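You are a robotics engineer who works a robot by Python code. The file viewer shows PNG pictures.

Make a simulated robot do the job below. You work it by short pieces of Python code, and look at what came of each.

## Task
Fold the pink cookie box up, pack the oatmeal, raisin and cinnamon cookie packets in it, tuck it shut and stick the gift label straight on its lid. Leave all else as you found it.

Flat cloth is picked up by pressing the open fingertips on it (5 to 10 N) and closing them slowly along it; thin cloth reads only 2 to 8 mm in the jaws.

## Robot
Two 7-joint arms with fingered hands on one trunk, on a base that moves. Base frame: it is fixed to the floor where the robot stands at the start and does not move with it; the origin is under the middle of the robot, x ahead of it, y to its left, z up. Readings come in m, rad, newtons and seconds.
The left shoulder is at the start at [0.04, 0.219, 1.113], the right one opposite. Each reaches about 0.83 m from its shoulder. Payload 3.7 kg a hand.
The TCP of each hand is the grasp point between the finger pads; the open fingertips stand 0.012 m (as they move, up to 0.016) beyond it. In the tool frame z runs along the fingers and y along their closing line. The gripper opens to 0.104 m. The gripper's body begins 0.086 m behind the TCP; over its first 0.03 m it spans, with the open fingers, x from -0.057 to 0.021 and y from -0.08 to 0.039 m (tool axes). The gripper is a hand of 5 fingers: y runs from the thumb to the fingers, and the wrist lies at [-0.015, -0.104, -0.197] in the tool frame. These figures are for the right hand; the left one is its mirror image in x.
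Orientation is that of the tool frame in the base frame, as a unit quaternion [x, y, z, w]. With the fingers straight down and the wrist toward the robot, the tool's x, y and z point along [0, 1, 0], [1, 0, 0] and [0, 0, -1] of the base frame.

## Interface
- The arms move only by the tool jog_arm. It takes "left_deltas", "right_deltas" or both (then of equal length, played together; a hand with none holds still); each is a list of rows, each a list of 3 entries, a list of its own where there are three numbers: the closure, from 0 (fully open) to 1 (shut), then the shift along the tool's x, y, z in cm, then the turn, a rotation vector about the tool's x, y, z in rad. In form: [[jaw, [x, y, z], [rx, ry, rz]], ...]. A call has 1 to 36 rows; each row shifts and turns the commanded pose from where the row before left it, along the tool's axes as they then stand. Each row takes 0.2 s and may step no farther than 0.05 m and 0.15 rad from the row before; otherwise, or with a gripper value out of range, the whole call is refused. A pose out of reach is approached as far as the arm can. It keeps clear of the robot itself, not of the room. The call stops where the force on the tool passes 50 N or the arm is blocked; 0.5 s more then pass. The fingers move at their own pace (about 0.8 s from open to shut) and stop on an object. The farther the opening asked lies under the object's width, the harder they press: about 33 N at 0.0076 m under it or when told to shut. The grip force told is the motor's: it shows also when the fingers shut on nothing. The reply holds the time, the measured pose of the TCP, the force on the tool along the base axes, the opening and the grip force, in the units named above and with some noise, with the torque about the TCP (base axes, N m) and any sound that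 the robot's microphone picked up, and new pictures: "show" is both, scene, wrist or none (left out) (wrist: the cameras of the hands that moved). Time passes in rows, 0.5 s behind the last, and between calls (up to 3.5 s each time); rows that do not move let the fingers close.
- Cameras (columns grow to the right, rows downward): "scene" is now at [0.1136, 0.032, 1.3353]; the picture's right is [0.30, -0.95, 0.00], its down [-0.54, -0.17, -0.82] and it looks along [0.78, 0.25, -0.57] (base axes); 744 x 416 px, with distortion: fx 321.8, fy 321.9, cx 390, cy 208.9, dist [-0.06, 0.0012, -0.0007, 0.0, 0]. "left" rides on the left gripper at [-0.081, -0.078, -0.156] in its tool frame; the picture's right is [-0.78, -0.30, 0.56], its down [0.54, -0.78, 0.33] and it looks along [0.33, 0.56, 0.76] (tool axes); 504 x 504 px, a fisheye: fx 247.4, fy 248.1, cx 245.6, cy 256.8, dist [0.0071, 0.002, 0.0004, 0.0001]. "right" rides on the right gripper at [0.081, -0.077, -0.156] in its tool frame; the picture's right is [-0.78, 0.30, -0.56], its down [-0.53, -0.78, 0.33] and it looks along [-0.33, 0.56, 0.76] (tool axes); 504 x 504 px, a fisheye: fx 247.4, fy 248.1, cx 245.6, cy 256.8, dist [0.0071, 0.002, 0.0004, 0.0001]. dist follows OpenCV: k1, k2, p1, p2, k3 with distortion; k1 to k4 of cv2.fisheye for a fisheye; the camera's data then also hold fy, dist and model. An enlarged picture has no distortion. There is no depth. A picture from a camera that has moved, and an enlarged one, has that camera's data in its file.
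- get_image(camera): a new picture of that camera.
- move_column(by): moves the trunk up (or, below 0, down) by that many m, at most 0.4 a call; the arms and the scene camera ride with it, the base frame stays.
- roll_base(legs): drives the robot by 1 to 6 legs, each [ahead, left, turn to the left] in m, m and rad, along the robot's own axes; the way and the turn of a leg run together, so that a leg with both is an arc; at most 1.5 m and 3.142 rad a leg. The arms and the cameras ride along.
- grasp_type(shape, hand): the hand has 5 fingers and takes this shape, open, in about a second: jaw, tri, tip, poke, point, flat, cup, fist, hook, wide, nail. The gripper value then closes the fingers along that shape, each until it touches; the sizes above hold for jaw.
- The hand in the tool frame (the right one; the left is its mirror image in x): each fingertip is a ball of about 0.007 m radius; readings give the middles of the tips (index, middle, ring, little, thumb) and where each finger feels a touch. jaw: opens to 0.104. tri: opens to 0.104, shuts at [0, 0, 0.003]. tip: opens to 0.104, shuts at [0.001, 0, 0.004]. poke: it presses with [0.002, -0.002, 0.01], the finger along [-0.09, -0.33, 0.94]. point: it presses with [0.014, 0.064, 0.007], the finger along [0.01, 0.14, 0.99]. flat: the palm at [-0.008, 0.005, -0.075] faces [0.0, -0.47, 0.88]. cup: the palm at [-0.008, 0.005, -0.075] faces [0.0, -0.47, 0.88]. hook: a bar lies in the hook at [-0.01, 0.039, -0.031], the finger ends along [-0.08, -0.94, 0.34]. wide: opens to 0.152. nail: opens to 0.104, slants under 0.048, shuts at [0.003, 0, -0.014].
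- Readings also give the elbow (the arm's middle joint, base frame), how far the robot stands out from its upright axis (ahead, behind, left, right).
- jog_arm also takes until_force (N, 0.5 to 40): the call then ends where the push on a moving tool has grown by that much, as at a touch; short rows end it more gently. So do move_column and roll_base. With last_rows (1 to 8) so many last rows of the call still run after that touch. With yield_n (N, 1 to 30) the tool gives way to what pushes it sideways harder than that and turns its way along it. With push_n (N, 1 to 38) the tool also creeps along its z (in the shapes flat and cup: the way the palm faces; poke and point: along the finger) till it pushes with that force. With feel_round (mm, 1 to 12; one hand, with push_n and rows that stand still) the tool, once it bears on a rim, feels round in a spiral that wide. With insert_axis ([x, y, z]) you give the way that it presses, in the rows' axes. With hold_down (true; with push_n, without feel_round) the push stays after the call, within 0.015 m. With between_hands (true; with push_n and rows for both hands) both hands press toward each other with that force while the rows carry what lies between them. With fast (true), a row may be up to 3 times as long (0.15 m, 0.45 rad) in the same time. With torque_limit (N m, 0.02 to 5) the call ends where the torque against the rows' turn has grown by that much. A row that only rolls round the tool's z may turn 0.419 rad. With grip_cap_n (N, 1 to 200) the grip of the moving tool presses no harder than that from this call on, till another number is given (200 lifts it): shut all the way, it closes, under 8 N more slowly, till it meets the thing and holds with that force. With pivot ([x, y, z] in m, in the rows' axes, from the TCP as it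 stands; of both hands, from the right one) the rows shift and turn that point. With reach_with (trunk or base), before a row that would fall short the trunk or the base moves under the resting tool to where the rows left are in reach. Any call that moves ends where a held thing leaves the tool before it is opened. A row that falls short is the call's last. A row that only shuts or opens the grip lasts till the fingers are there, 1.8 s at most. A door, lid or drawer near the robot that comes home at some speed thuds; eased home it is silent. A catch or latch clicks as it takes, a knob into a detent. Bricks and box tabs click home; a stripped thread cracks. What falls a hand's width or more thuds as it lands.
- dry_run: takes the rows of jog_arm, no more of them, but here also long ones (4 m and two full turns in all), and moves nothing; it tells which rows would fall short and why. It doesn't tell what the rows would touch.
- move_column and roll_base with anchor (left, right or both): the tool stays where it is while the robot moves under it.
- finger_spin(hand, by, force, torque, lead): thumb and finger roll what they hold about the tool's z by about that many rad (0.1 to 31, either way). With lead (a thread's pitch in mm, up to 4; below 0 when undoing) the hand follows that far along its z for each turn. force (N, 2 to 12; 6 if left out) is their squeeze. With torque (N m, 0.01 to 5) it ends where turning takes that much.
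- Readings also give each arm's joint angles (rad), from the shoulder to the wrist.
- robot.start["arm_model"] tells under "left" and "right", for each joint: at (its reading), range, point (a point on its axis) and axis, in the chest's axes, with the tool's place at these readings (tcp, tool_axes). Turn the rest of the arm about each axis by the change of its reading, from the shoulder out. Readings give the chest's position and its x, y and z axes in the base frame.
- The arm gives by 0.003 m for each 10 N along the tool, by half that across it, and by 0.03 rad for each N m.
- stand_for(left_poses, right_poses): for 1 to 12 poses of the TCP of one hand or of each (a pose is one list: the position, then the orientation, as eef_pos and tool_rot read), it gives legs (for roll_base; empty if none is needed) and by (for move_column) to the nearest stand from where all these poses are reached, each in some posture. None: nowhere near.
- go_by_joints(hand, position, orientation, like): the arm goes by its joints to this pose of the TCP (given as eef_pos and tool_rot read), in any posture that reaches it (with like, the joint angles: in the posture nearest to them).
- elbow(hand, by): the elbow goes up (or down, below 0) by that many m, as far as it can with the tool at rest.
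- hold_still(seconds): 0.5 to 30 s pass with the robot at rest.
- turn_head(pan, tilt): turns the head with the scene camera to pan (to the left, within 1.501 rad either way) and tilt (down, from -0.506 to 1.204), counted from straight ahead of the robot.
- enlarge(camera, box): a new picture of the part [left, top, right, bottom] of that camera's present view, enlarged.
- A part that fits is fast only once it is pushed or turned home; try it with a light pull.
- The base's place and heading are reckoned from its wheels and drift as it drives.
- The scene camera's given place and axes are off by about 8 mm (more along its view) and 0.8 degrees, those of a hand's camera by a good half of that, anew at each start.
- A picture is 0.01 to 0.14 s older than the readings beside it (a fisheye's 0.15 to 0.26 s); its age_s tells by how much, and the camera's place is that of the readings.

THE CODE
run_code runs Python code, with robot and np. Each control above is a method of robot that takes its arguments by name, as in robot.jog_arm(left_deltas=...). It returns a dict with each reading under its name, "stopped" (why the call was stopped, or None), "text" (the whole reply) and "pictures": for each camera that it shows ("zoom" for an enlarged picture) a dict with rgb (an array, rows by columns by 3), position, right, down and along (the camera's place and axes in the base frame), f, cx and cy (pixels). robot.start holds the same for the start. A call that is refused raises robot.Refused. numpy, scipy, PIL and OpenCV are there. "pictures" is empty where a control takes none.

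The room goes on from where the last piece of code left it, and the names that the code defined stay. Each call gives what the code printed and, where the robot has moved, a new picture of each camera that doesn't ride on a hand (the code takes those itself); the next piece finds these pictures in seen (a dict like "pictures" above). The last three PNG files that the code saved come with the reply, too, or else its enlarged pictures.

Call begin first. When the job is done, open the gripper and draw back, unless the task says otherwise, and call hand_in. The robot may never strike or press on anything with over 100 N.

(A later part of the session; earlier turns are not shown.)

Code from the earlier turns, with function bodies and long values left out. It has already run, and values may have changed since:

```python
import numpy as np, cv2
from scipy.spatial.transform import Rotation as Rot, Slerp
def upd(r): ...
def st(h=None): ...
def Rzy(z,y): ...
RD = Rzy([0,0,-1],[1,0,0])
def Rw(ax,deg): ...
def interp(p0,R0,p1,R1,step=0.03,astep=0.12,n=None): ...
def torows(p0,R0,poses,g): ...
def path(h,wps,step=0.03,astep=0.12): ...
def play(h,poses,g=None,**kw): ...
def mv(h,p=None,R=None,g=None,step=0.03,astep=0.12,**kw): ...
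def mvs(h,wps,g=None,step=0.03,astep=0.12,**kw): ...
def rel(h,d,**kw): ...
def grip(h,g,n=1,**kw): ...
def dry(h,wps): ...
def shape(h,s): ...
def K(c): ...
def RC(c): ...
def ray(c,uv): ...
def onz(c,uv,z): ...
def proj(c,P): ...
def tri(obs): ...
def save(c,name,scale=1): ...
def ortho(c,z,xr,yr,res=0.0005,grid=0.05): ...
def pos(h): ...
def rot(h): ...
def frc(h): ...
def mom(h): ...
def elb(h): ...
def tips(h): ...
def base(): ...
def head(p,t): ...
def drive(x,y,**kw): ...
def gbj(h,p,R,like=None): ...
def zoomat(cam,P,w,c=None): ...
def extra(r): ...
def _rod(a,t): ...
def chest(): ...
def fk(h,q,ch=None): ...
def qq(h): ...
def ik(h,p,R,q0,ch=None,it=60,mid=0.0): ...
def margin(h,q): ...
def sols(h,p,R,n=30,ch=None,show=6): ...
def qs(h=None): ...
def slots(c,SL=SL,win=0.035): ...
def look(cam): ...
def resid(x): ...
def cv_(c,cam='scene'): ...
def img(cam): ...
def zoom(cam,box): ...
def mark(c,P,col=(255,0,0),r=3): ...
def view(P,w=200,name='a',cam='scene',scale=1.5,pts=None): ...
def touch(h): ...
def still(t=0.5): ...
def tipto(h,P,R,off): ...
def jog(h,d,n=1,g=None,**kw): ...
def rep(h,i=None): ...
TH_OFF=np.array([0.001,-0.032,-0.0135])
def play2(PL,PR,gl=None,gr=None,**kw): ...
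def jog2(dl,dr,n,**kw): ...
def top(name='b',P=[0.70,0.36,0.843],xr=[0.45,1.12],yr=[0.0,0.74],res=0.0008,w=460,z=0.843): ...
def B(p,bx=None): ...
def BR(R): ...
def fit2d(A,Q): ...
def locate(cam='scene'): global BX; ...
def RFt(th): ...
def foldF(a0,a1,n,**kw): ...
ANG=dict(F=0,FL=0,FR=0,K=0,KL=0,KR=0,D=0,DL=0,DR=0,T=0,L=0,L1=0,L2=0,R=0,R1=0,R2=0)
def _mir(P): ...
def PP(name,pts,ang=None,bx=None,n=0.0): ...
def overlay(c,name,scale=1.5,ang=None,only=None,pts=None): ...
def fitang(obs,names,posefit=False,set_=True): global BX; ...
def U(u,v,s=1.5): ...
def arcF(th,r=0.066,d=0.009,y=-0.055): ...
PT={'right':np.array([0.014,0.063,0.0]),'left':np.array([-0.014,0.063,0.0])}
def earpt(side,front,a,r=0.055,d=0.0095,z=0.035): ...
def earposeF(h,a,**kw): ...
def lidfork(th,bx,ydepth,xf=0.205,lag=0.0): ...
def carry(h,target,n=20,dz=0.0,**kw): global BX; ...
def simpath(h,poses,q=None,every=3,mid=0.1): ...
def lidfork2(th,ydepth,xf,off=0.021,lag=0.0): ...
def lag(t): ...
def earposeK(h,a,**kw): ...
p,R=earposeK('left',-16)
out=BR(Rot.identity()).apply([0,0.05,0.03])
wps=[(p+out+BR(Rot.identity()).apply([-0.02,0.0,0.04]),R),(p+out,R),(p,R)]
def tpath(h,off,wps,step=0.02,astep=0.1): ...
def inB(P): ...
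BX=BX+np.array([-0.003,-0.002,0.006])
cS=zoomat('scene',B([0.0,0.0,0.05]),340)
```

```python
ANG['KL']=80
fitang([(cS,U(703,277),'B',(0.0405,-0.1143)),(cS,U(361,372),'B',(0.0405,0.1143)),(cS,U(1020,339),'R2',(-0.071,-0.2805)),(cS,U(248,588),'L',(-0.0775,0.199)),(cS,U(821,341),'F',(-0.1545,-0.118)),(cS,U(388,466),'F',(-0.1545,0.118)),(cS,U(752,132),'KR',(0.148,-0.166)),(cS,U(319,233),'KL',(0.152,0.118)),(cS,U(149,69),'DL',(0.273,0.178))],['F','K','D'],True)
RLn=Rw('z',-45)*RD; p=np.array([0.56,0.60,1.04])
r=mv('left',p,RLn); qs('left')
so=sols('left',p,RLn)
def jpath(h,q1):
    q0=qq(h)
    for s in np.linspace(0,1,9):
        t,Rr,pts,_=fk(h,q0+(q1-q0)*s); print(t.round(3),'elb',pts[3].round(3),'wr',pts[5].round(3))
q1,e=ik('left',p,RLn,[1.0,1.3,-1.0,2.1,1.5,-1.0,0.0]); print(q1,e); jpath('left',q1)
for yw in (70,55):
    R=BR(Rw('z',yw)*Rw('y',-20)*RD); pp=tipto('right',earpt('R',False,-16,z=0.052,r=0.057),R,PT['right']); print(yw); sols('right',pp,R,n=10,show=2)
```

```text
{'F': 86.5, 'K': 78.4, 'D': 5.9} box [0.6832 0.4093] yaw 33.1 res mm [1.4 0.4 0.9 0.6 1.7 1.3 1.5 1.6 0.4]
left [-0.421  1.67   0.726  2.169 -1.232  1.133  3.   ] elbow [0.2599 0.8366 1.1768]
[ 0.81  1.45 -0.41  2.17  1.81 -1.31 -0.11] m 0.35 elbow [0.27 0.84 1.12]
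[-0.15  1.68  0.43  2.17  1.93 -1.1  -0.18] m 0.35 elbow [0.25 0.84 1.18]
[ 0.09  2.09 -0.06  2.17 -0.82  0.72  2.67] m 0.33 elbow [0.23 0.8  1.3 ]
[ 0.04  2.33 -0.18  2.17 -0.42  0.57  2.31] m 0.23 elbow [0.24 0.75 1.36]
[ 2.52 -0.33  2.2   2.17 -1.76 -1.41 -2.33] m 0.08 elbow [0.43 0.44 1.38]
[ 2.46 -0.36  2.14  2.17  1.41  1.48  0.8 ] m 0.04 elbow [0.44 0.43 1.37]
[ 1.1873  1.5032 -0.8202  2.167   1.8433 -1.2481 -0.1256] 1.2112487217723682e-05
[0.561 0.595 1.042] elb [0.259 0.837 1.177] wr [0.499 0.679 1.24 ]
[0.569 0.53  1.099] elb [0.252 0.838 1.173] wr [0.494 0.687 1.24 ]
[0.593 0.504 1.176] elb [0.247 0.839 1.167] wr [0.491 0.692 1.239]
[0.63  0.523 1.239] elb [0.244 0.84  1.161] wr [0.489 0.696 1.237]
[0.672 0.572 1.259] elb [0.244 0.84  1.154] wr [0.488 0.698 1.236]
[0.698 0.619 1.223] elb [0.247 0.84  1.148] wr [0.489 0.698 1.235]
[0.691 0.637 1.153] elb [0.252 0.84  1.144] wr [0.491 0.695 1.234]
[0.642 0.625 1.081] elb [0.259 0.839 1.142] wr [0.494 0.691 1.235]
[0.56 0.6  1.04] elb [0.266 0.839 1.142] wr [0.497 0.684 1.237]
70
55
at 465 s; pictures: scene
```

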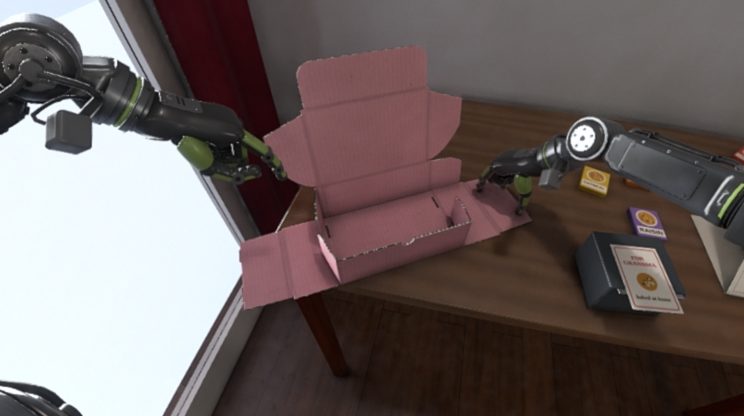

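```python
p=np.array([0.48,0.62,1.10]); r=mv('left',p,RLn); qs('left'); st('left')
q1,e=ik('left',p,RLn,[1.2,1.6,-0.7,2.3,1.9,-1.3,-0.1]); print(q1,e); jpath('left',q1)
```

```text
left [ 0.618  2.267 -0.386  2.255 -0.557  0.927  2.496] elbow [0.1284 0.7683 1.3131]
left p [0.4792 0.6214 1.0999] x [ 0.71  0.71 -0.  ] y [ 0.71 -0.71  0.  ] z [-0. -0. -1.] F [-0.3956 -0.1534  0.8   ] gap 0.0962 gf 0.0 point
[ 1.2443  1.7645 -0.6552  2.2481  2.1465 -1.3471 -0.1908] 0.00011867622444765378
[0.478 0.619 1.1  ] elb [0.129 0.768 1.313] wr [0.415 0.703 1.298]
[0.53  0.575 1.162] elb [0.126 0.781 1.292] wr [0.41  0.709 1.296]
[0.573 0.576 1.233] elb [0.126 0.792 1.271] wr [0.408 0.713 1.294]
[0.605 0.614 1.278] elb [0.129 0.802 1.251] wr [0.407 0.716 1.293]
[0.624 0.663 1.279] elb [0.135 0.811 1.232] wr [0.407 0.717 1.292]
[0.624 0.693 1.239] elb [0.144 0.819 1.214] wr [0.408 0.716 1.291]
[0.602 0.689 1.179] elb [0.156 0.826 1.198] wr [0.41  0.714 1.292]
[0.552 0.658 1.126] elb [0.17  0.831 1.184] wr [0.413 0.71  1.294]
[0.48 0.62 1.1 ] elb [0.185 0.835 1.172] wr [0.417 0.704 1.297]
at 468 s; pictures: scene
```

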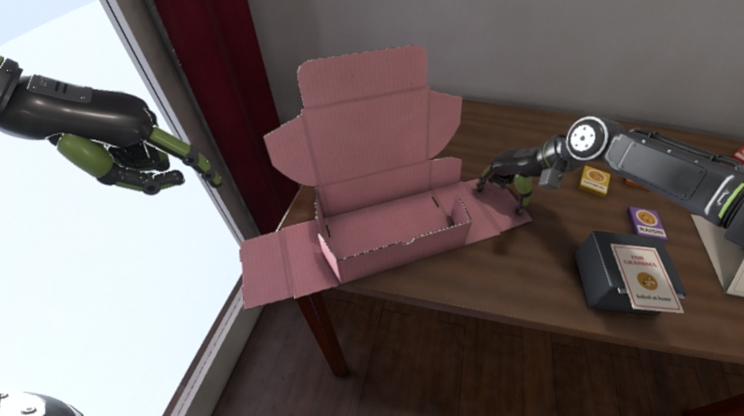

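```python
shape('left','tip'); grip('left',0.3)
r=gbj('left',p,RLn,like=q1); qs('left')
r=mv('left',[0.52,0.62,1.06],RLn); qs('left')
r=jog('right',[0,0,0.03],2); r=jog('right',[-0.03,-0.03,0.10],5)
shape('right','jaw'); grip('right',0.55)
R=BR(RD); P=PP('F',(-0.1545+0.022,-0.03)); print(P)
r=mv('right',P+[0,0,0.08],R); qs('right')
cR=img('right'); overlay(cR,'a',2); cL=img('left'); overlay(cL,'b',2)
```

```text
left [ 1.199  1.777 -0.613  2.257  2.157 -1.33  -0.192] elbow [0.1877 0.8351 1.178 ]
left [ 1.11   1.684 -0.691  2.22   2.005 -1.243 -0.206] elbow [0.2177 0.8382 1.1669]
[0.6326 0.3405 0.8974]
right [ 2.012  0.4   -1.923  2.042  1.215 -0.951  1.276] elbow [ 0.5249 -0.0136  1.2627]
at 482 s; pictures: scene, a.png, b.png
```

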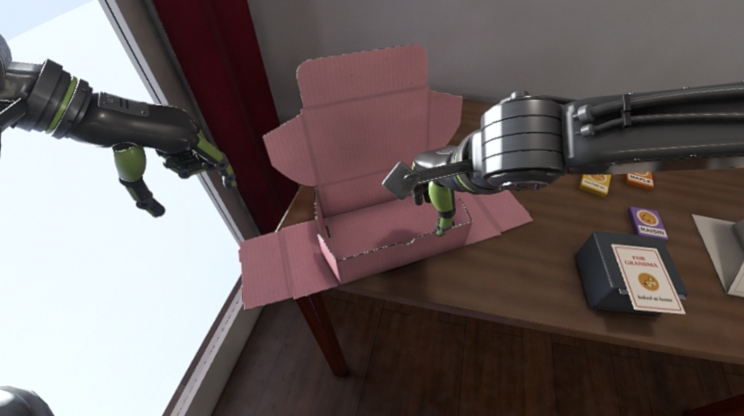

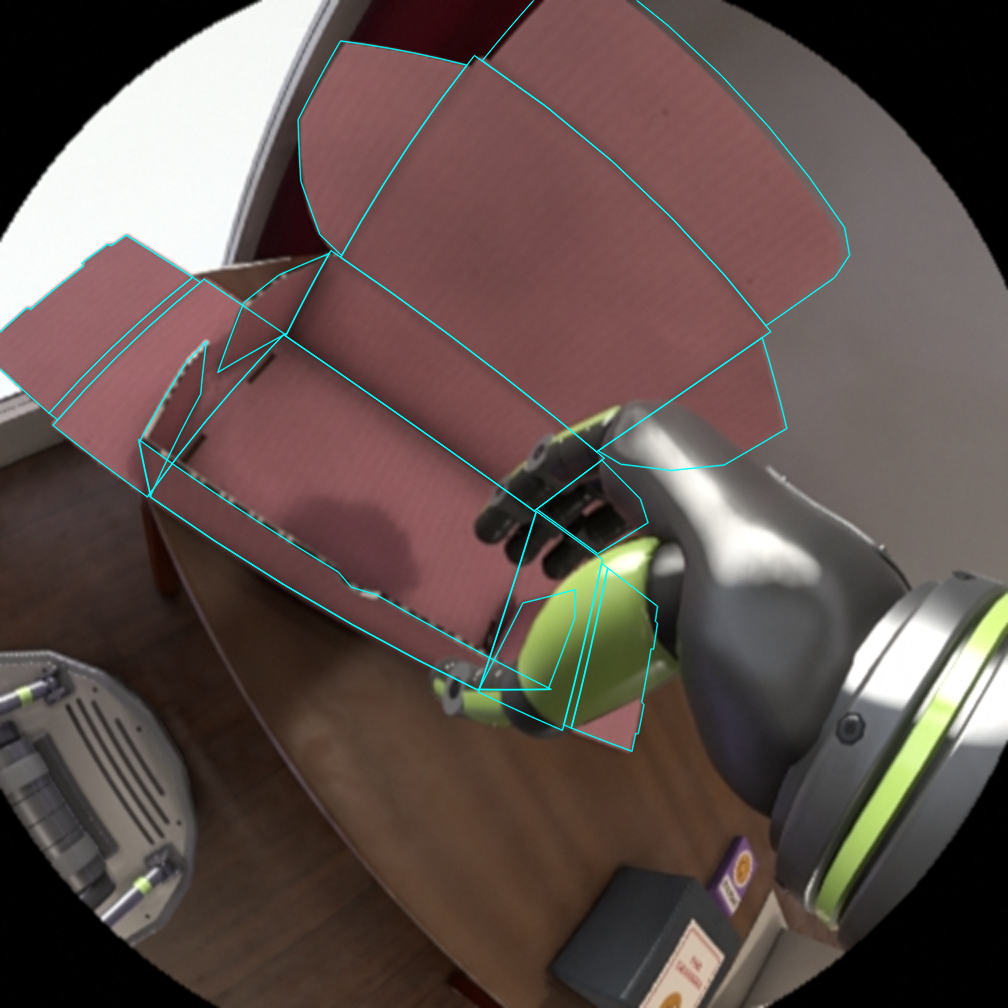

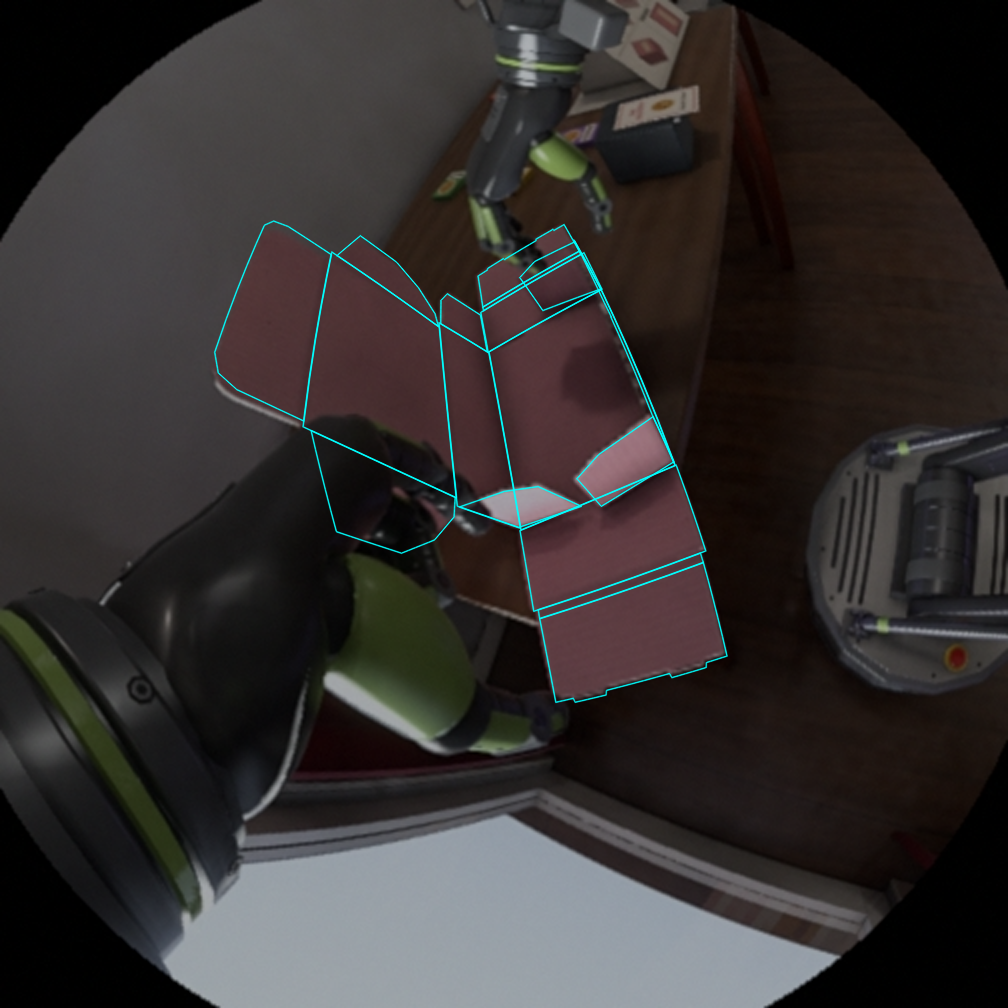

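```python
r=upd(robot.move_column(by=0.07)); r=drive(0.14,0.31)
head(0.15,0.78)
r=mv('right',P+[0,0,0.08],R)
cR=img('right'); overlay(cR,'a',2)
tg=np.array([0.637,0.42,np.radians(-10)])
Pe=PP('F',(-0.1545+0.022,-0.03),bx=tg); print(dry('right',[(P,R),(Pe,Rw('z',-10)*RD)]).split('\n')[0])
```

```text
base [0.1365 0.313  0.0266] None
every row is in reach
at 488 s; pictures: scene, a.png
```

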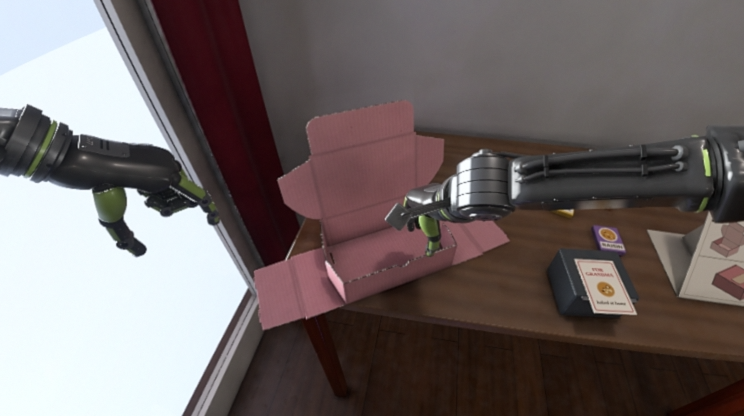

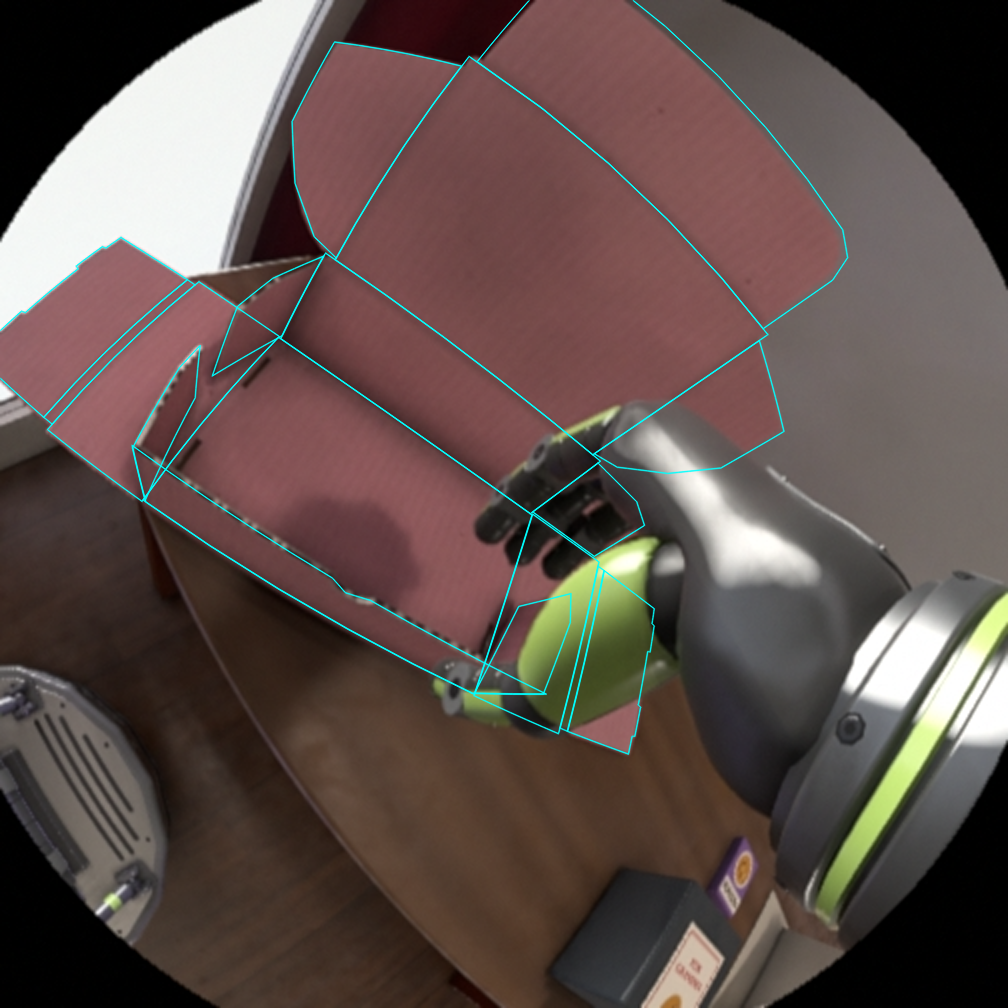

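```python
r=mv('right',P,R,step=0.015); r=grip('right',1.0,n=2,grip_cap_n=15); rep('right')
r=carry('right',[0.66,0.415,np.radians(10)],n=14,dz=0.001); rep('right')
r=carry('right',[0.637,0.42,np.radians(-7)],n=12); rep('right')
r=grip('right',0.55,n=2); r=jog('right',[0,0,0.09],5)
cR=img('right'); overlay(cR,'a',2)
r=mv('right',[0.56,0.14,1.04],Rw('z',40)*RD)
cS=zoomat('scene',B([0.0,0.0,0.08]),400); overlay(cS,'b')
```

```text
right p [0.6336 0.3397 0.8944] F [ 0.2  0.2 -0.2] tip [[0.6344, 0.3467, 0.89], [0.6251, 0.3348, 0.8913]] right: [[0.0061, -0.0008, 0.0037], [-0.0102, -0.0012, 0.004], [-0.0281, -0.0021, 0.0006], -, [0.0006, -0.0042, 0.0028]]
right p [0.5867 0.3717 0.8963] F [0.1 0.2 0.1] tip [[0.5899, 0.3787, 0.8923], [0.5786, 0.3707, 0.8932]] right: [[0.0061, 0.0001, 0.004], [-0.0101, -0.0015, 0.0042], [-0.0269, -0.002, 0.0013], -, [-0.0003, -0.0032, 0.0025]]
right p [0.554  0.4005 0.8969] F [-0.   0.2 -0.8] tip [[0.5592, 0.4062, 0.8929], [0.5459, 0.4019, 0.8938]] right: [[0.0062, -0.0004, 0.004], [-0.0102, -0.0009, 0.0046], [-0.0268, -0.0039, -0.0002], -, [-0.0002, -0.0028, 0.0032]]
at 503 s; pictures: scene, a.png, b.png
```

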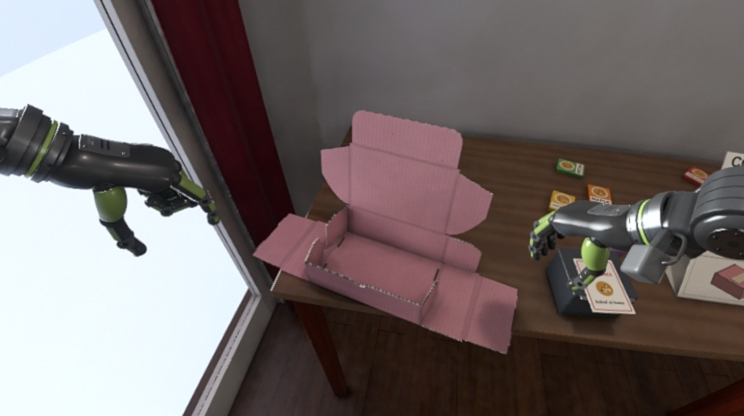

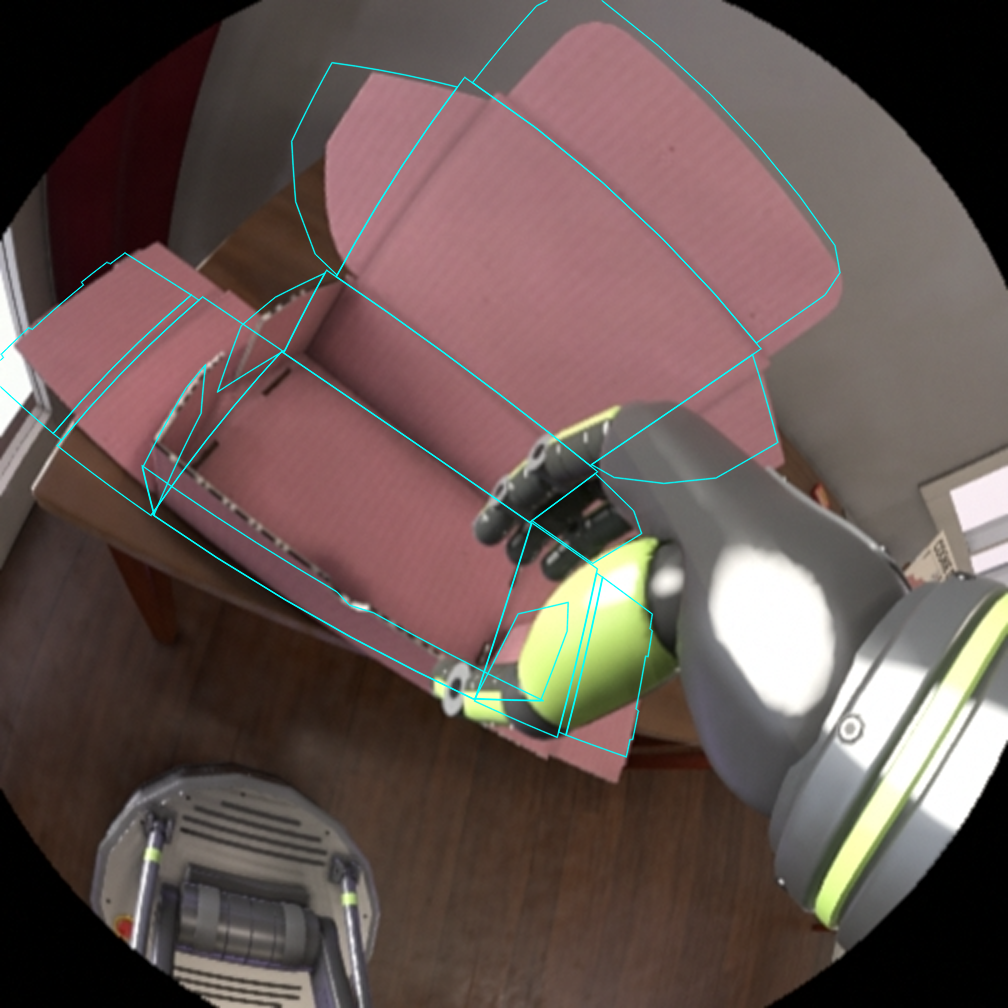

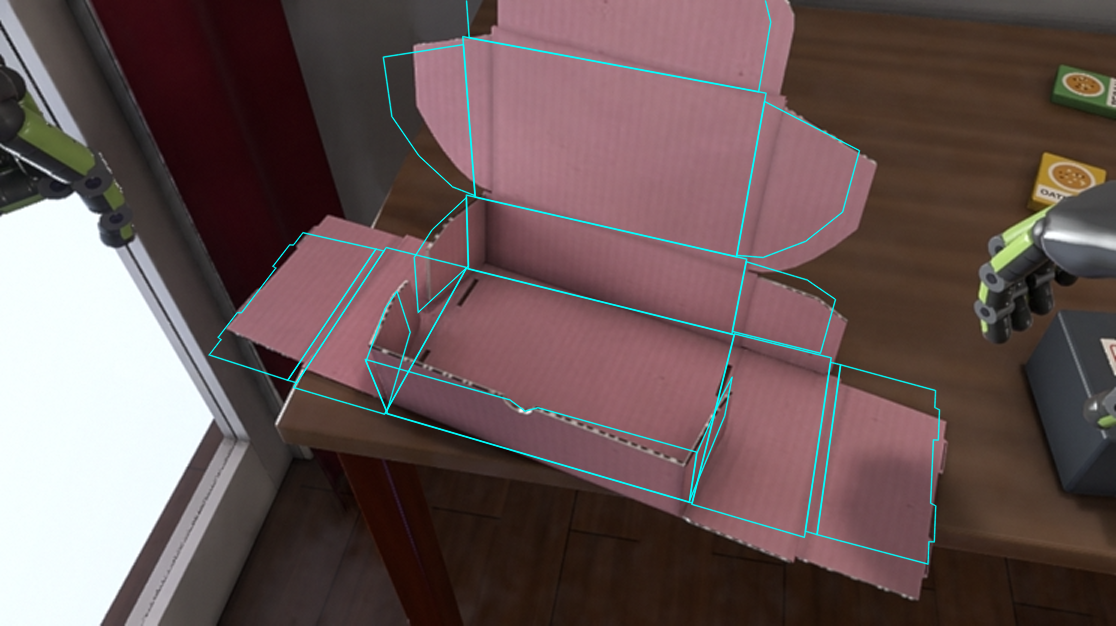

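```python
fitang([(cS,U(468,292),'B',(0.0405,0.1143)),(cS,U(918,599),'R2',(-0.071,-0.2805)),(cS,U(794,560),'R',(-0.0775,-0.199)),(cS,U(329,216),'L2',(0.071,0.2805)),(cS,U(227,327),'L2',(-0.071,0.2805)),(cS,U(685,464),'F',(-0.1545,-0.118)),(cS,U(371,346),'F',(-0.1545,0.118)),(cS,U(845,321),'KR',(0.136,-0.19)),(cS,U(876,162),'DR',(0.273,-0.178)),(cS,U(414,46),'DL',(0.273,0.178))],['F','K','D'],True)
RLs=BR(Rw('z',-60)*RD); P=B([0.0,0.02,0.011])
print(dry('left',[(P+[-0.02,0,0.15],RLs),(P,RLs)]).split('\n')[0])
r=mvs('left',[(P+[-0.02,0,0.15],RLs),(P+[0,0,0.008],RLs)])
r=grip('left',0.3,n=8,push_n=22,hold_down=True); rep('left'); qs('left')
shape('right','point'); grip('right',0.0)
p,R=earposeK('right',-22,z=0.05)
PA=tpath('right',PT['right'],[(B([0.09,-0.245,0.13]),R),(B([0.112,-0.225,0.06]),R)])
print(dry('right',PA[::2]+[(p,R)]+[earposeK('right',a) for a in (30,60,90,120)]).split('\n')[0])
q=simpath('right',PA,every=3)
```

```text
{'F': 86.3, 'K': 80.6, 'D': -1.1} box [0.6372 0.4165] yaw -12.3 res mm [0.5 0.8 0.6 1.1 1.  0.4 2.2 1.1 1.6 1.5]
every row is in reach
left p [0.641  0.4331 0.8536] F [-3.1  1.6 21.5] tip [[0.6536, 0.3931, 0.8501], [0.6263, 0.4755, 0.8511]] left: [[-0.0034, 0.0464, 0.0118], -, -, -, [-0.0034, -0.0496, 0.0115]]
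left [ 0.904  0.632 -1.054  1.478  1.44  -1.065 -0.689] elbow [0.385  0.7113 1.0549]
every row is in reach
0 [ 1.73  1.19 -1.74  2.16  1.41 -0.84  0.33] e 0.000 elb [ 0.33 -0.2   1.23] wr [0.5  0.04 1.21]
3 [ 1.37  1.21 -1.54  1.93  1.68 -0.59 -0.28] e 0.000 elb [ 0.32 -0.2   1.18] wr [ 0.54 -0.02  1.15]
6 [ 1.01  1.11 -1.24  1.67  2.   -0.59 -0.85] e 0.000 elb [ 0.33 -0.18  1.13] wr [ 0.58 -0.04  1.08]
9 [ 0.82  0.95 -1.05  1.51  1.92 -0.63 -0.94] e 0.000 elb [ 0.34 -0.16  1.08] wr [ 0.6  -0.03  1.03]
at 511 s; pictures: scene
```

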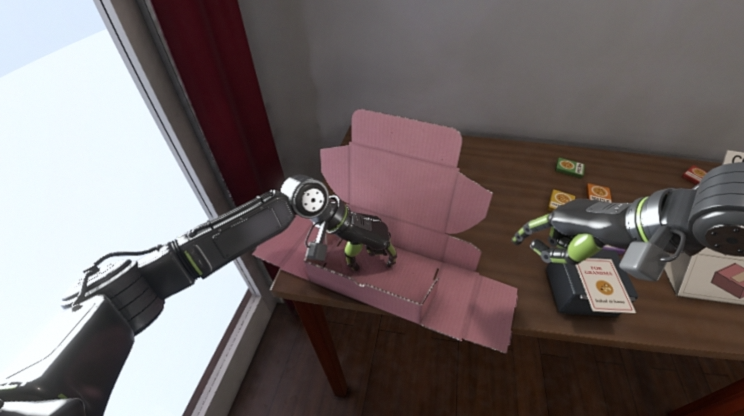

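```python
dS=view([0.64,0.0,0.9],130,'a'); dR=view([0.64,0.0,0.9],260,'b','right')
```

```text
at 511 s; pictures: a.png, b.png
```

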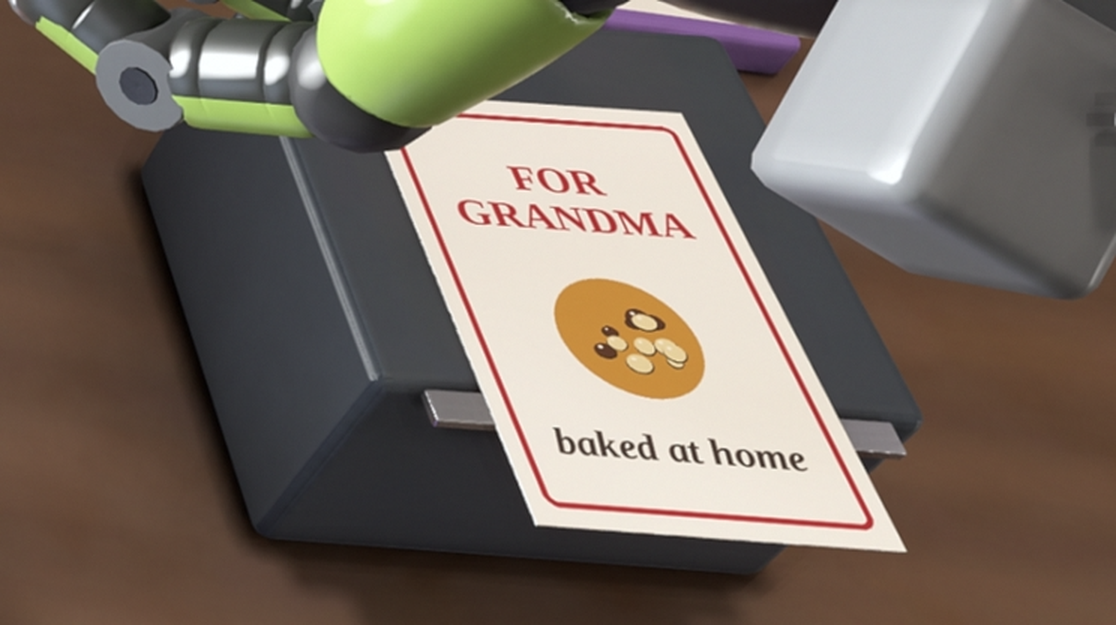

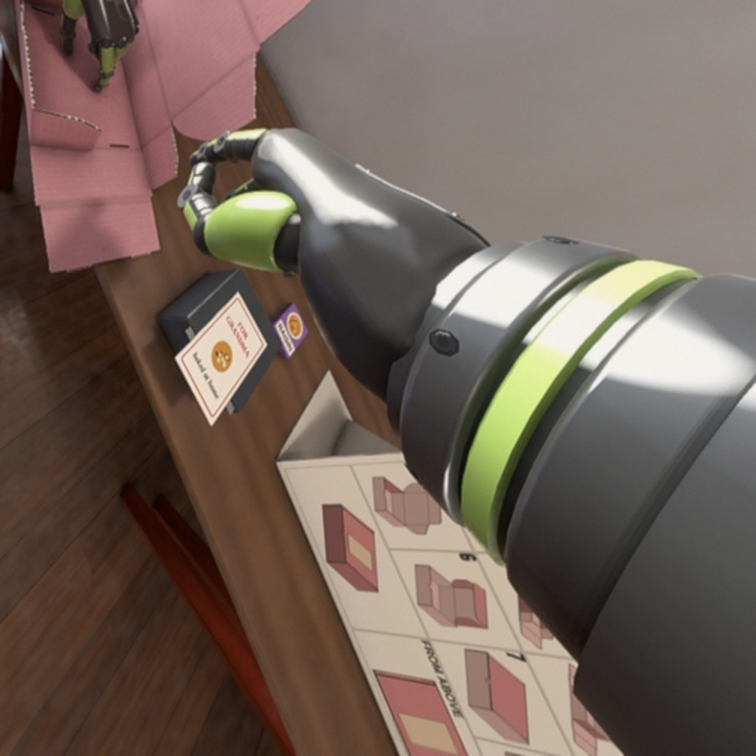

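```python
for a,b in [((535,525),(175,358)),((906,551),(211,425)),((682,113),(267,343)),((378,381),(161,322))]:
    print(tri([(dS,U(*a)),(dR,U(*b))]))
print(onz(dS,U(255,535),0.84),onz(dS,U(141,178),0.84),onz(dS,U(748,575),0.84))
```

```text
(array([0.5697, 0.0279, 0.9194]), array([0.0005, 0.0005]))
(array([ 0.5804, -0.0504,  0.9144]), array([0.0011, 0.0011]))
(array([0.633 , 0.0102, 0.9847]), array([0.0002, 0.0002]))
(array([0.5391, 0.0934, 1.0013]), array([0.0053, 0.0053]))
[0.604 0.049 0.84 ] [0.7087 0.0594 0.84  ] [ 0.6149 -0.067   0.84  ]
at 511 s; pictures: none, as the robot has not moved
```

```python
def earposeK2(a):
    R=BR(Rw('z',70)*Rw('y',-14)*RD)
    P=earpt('R',False,a,z=0.052,r=0.054)+BR(Rot.identity()).apply([np.interp(a,[0,45,90,120],[0.008,0.002,0.006,0.008]),0,0])
    return (tipto('right',P,R,PT['right']),R)
p,R=earposeK2(-14)
r=play('right',tpath('right',PT['right'],[(B([0.08,-0.225,0.14]),R),(B([0.11,-0.212,0.12]),R),(B([0.11,-0.205,0.06]),R)])); print(inB(tips('right')))
r=mv('right',p,R,step=0.01,until_force=3); rep('right',0)
r=play('right',[earposeK2(a) for a in np.linspace(-6,70,12)]); rep('right',0)
overlay(zoomat('scene',B([0.0,-0.1,0.06]),220),'a',ang={'KR':70})
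r=play('right',[earposeK2(a) for a in np.linspace(76,124,8)]); still(0.5); rep('right',0)
overlay(zoomat('scene',B([0.0,-0.1,0.06]),220),'b',ang={'KR':122})
r=play('right',[earposeK2(a) for a in np.linspace(116,62,7)]); rep('right',0)
r=mv('right',pos('right')+BR(Rot.identity()).apply([-0.02,-0.02,0.06]),None)
cS=zoomat('scene',B([0.0,0.0,0.05]),300); overlay(cS,'c',ang={'KR':84})
```

```text
[[ 0.1085 -0.2052  0.0589]
 [ 0.1041 -0.2889  0.1009]
 [ 0.1159 -0.2978  0.1032]
 [ 0.1278 -0.3028  0.1085]
 [ 0.092  -0.238   0.079 ]]
right p [0.6838 0.1718 0.882 ] F [-0.1  0.2  0.3] tip [0.7036 0.23   0.8955] 
right p [0.6189 0.2066 0.8784] F [ 1.1  0.2 -0.3] tip [0.6388 0.2648 0.8919] right: [[0.0191, 0.0683, 0.0047], -, -, -, -]
right p [0.6291 0.2569 0.8804] F [-1.  -0.7 -0.2] tip [0.6491 0.3154 0.897 ] right: [[0.0108, 0.0699, 0.0048], -, -, -, -]
right p [0.6218 0.199  0.879 ] F [ 0.4 -0.1  0.9] tip [0.6415 0.2574 0.8941]
at 524 s; pictures: scene, a.png, b.png, c.png
```

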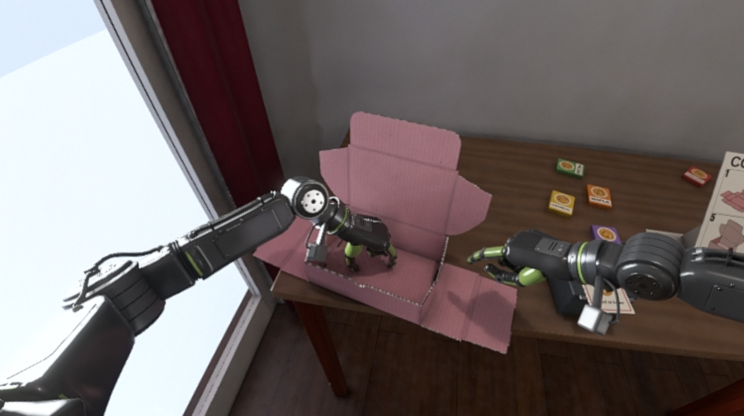

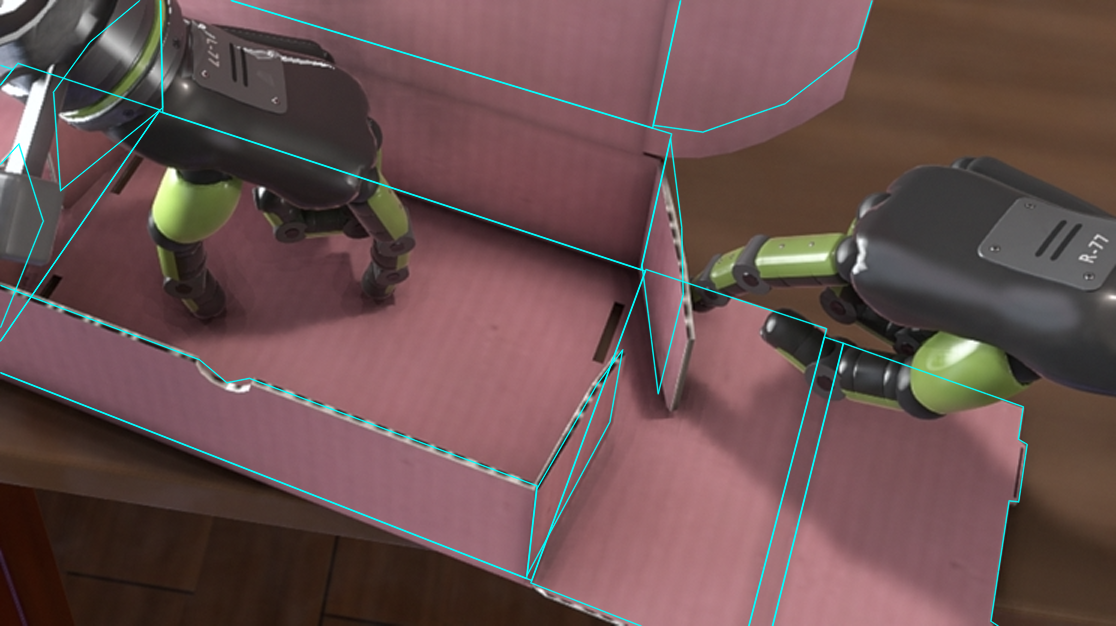

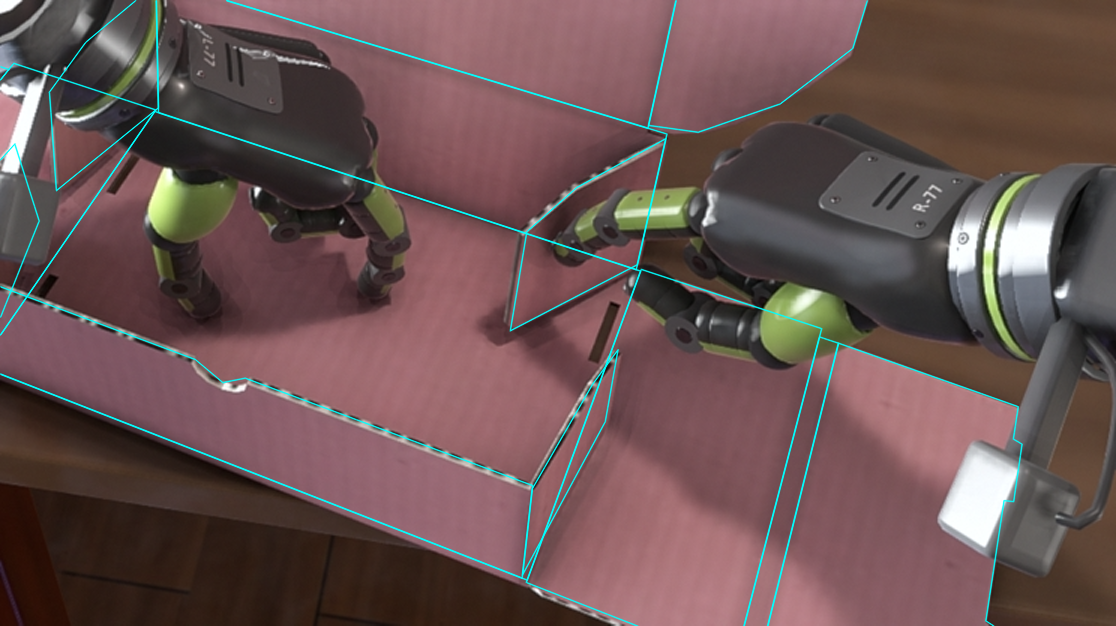

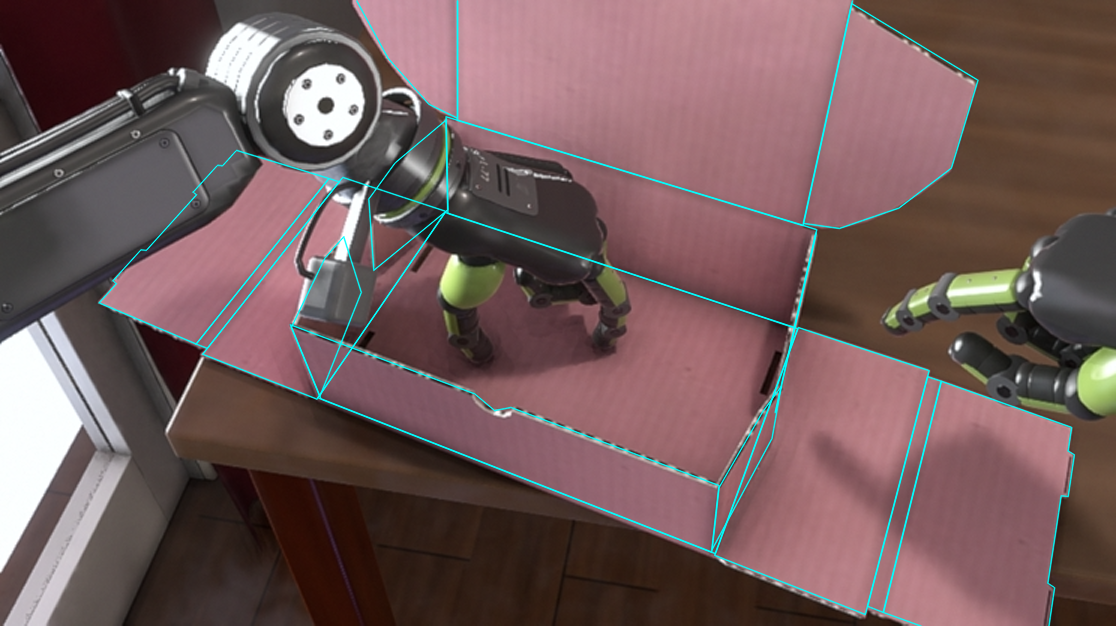

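```python
ANG['KR']=84
r=jog('left',[0,0,0.015],2); grip('left',0.5)
RLs=BR(Rw('z',-55)*RD); P=B([-0.002,0.048,0.011])
r=mv('left',P+[0,0,0.01],RLs,step=0.015)
r=grip('left',0.5,n=8,push_n=24,hold_down=True); rep('left'); print(inB(tips('left'))[[0,4]])
r=mv('right',[0.54,0.15,1.0],BR(Rw('z',60)*RD))
shape('right','nail'); grip('right',0.55)
def sideang(s,al,ph): return {s:al,s+'1':ph/2,s+'2':ph/2}
def thumbside(h,al,ph,x=-0.050,yf=0.269,pitch=25,yaw=65,d=0.009):
    s='R' if h=='right' else 'L'; sg=-1 if h=='right' else 1
    P=PP(s+'2',(x,sg*yf),sideang(s,al,ph),n=-d); R=BR(Rw('z',-sg*yaw)*Rw('y',-pitch)*RD)
    return tipto(h,P,R,TH_OFF*[-sg,1,1]),R
p,R=thumbside('right',0,0,d=0.012); back=-R.apply([0,1,0]); back[2]=0; back/=np.linalg.norm(back)
print(p,PP('R2',(-0.05,-0.269)))
wps=[(p+back*0.035+[0,0,0.08],R),(p+back*0.035,R),(p,R)]
print(dry('right',wps+[thumbside('right',a,30) for a in (30,60,90)]).split('\n')[0])
q=simpath('right',path('right',wps),every=3)
```

```text
stopped: stopped in row 2 (left hand): the held thing left the tool; the commanded pose is now the 
left p [0.6488 0.4618 0.8561] F [-3.7  2.4 25.5] tip [[0.662, 0.4313, 0.8521], [0.6351, 0.4941, 0.8527]] left: [[-0.0026, 0.0351, 0.0115], -, -, -, [-0.0041, -0.04, 0.0124]]
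[[ 0.0211  0.0198  0.0091]
 [-0.0186  0.0754  0.0097]]
[0.5528 0.1913 0.8308] [0.531  0.1643 0.8415]
every row is in reach
0 [ 1.62  1.21 -1.83  2.27  1.18 -0.68  0.39] e 0.000 elb [ 0.32 -0.2   1.22] wr [0.47 0.05 1.16]
3 [ 0.95  1.3  -1.54  2.2   0.56 -0.17  0.56] e 0.000 elb [ 0.28 -0.21  1.15] wr [0.44 0.01 1.05]
6 [ 0.59  1.17 -1.33  2.    0.34 -0.07  0.59] e 0.000 elb [ 0.27 -0.19  1.1 ] wr [0.44 0.01 0.97]
8 [ 0.67  1.07 -1.37  1.96  0.38 -0.14  0.58] e 0.000 elb [ 0.3  -0.18  1.08] wr [0.46 0.04 0.97]
at 535 s; pictures: scene
```

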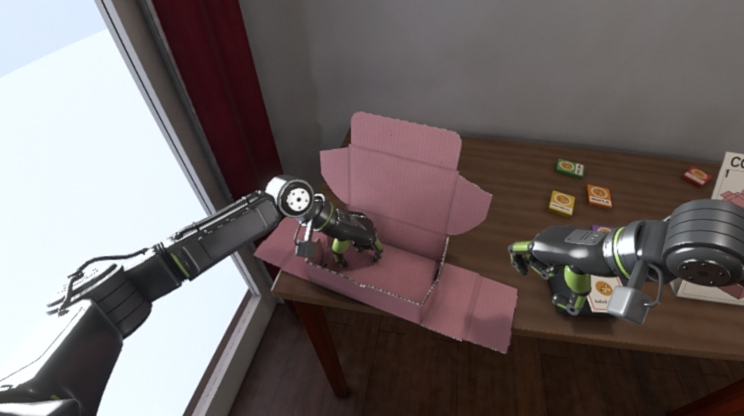

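```python
r=mvs('right',wps[:2],step=0.02); 
r=mv('right',p,R,step=0.007,until_force=3); rep('right',4)
overlay(zoomat('scene',B([0.0,-0.12,0.04]),300),'a')
r=play('right',[thumbside('right',a,min(30,0.9*a),yf=0.269-0.004*min(1,a/30)) for a in np.linspace(0,55,16)]); still(0.5); rep('right',4)
cS=zoomat('scene',B([0.0,-0.12,0.06]),260); overlay(cS,'b',ang=sideang('R',55,30)); cL=img('left'); overlay(cL,'c',2,ang=sideang('R',55,30))
```

```text
right p [0.5523 0.1915 0.832 ] F [-0.1  0.5  0.2] tip [0.5314 0.1651 0.8315] 
right p [0.5734 0.2751 0.9731] F [ 0.2 -1.7  0. ] tip [0.551 0.248 0.973] right: [-, -, -, -, [0.0074, -0.0263, -0.0075]]
at 543 s; pictures: scene, a.png, b.png, c.png
```

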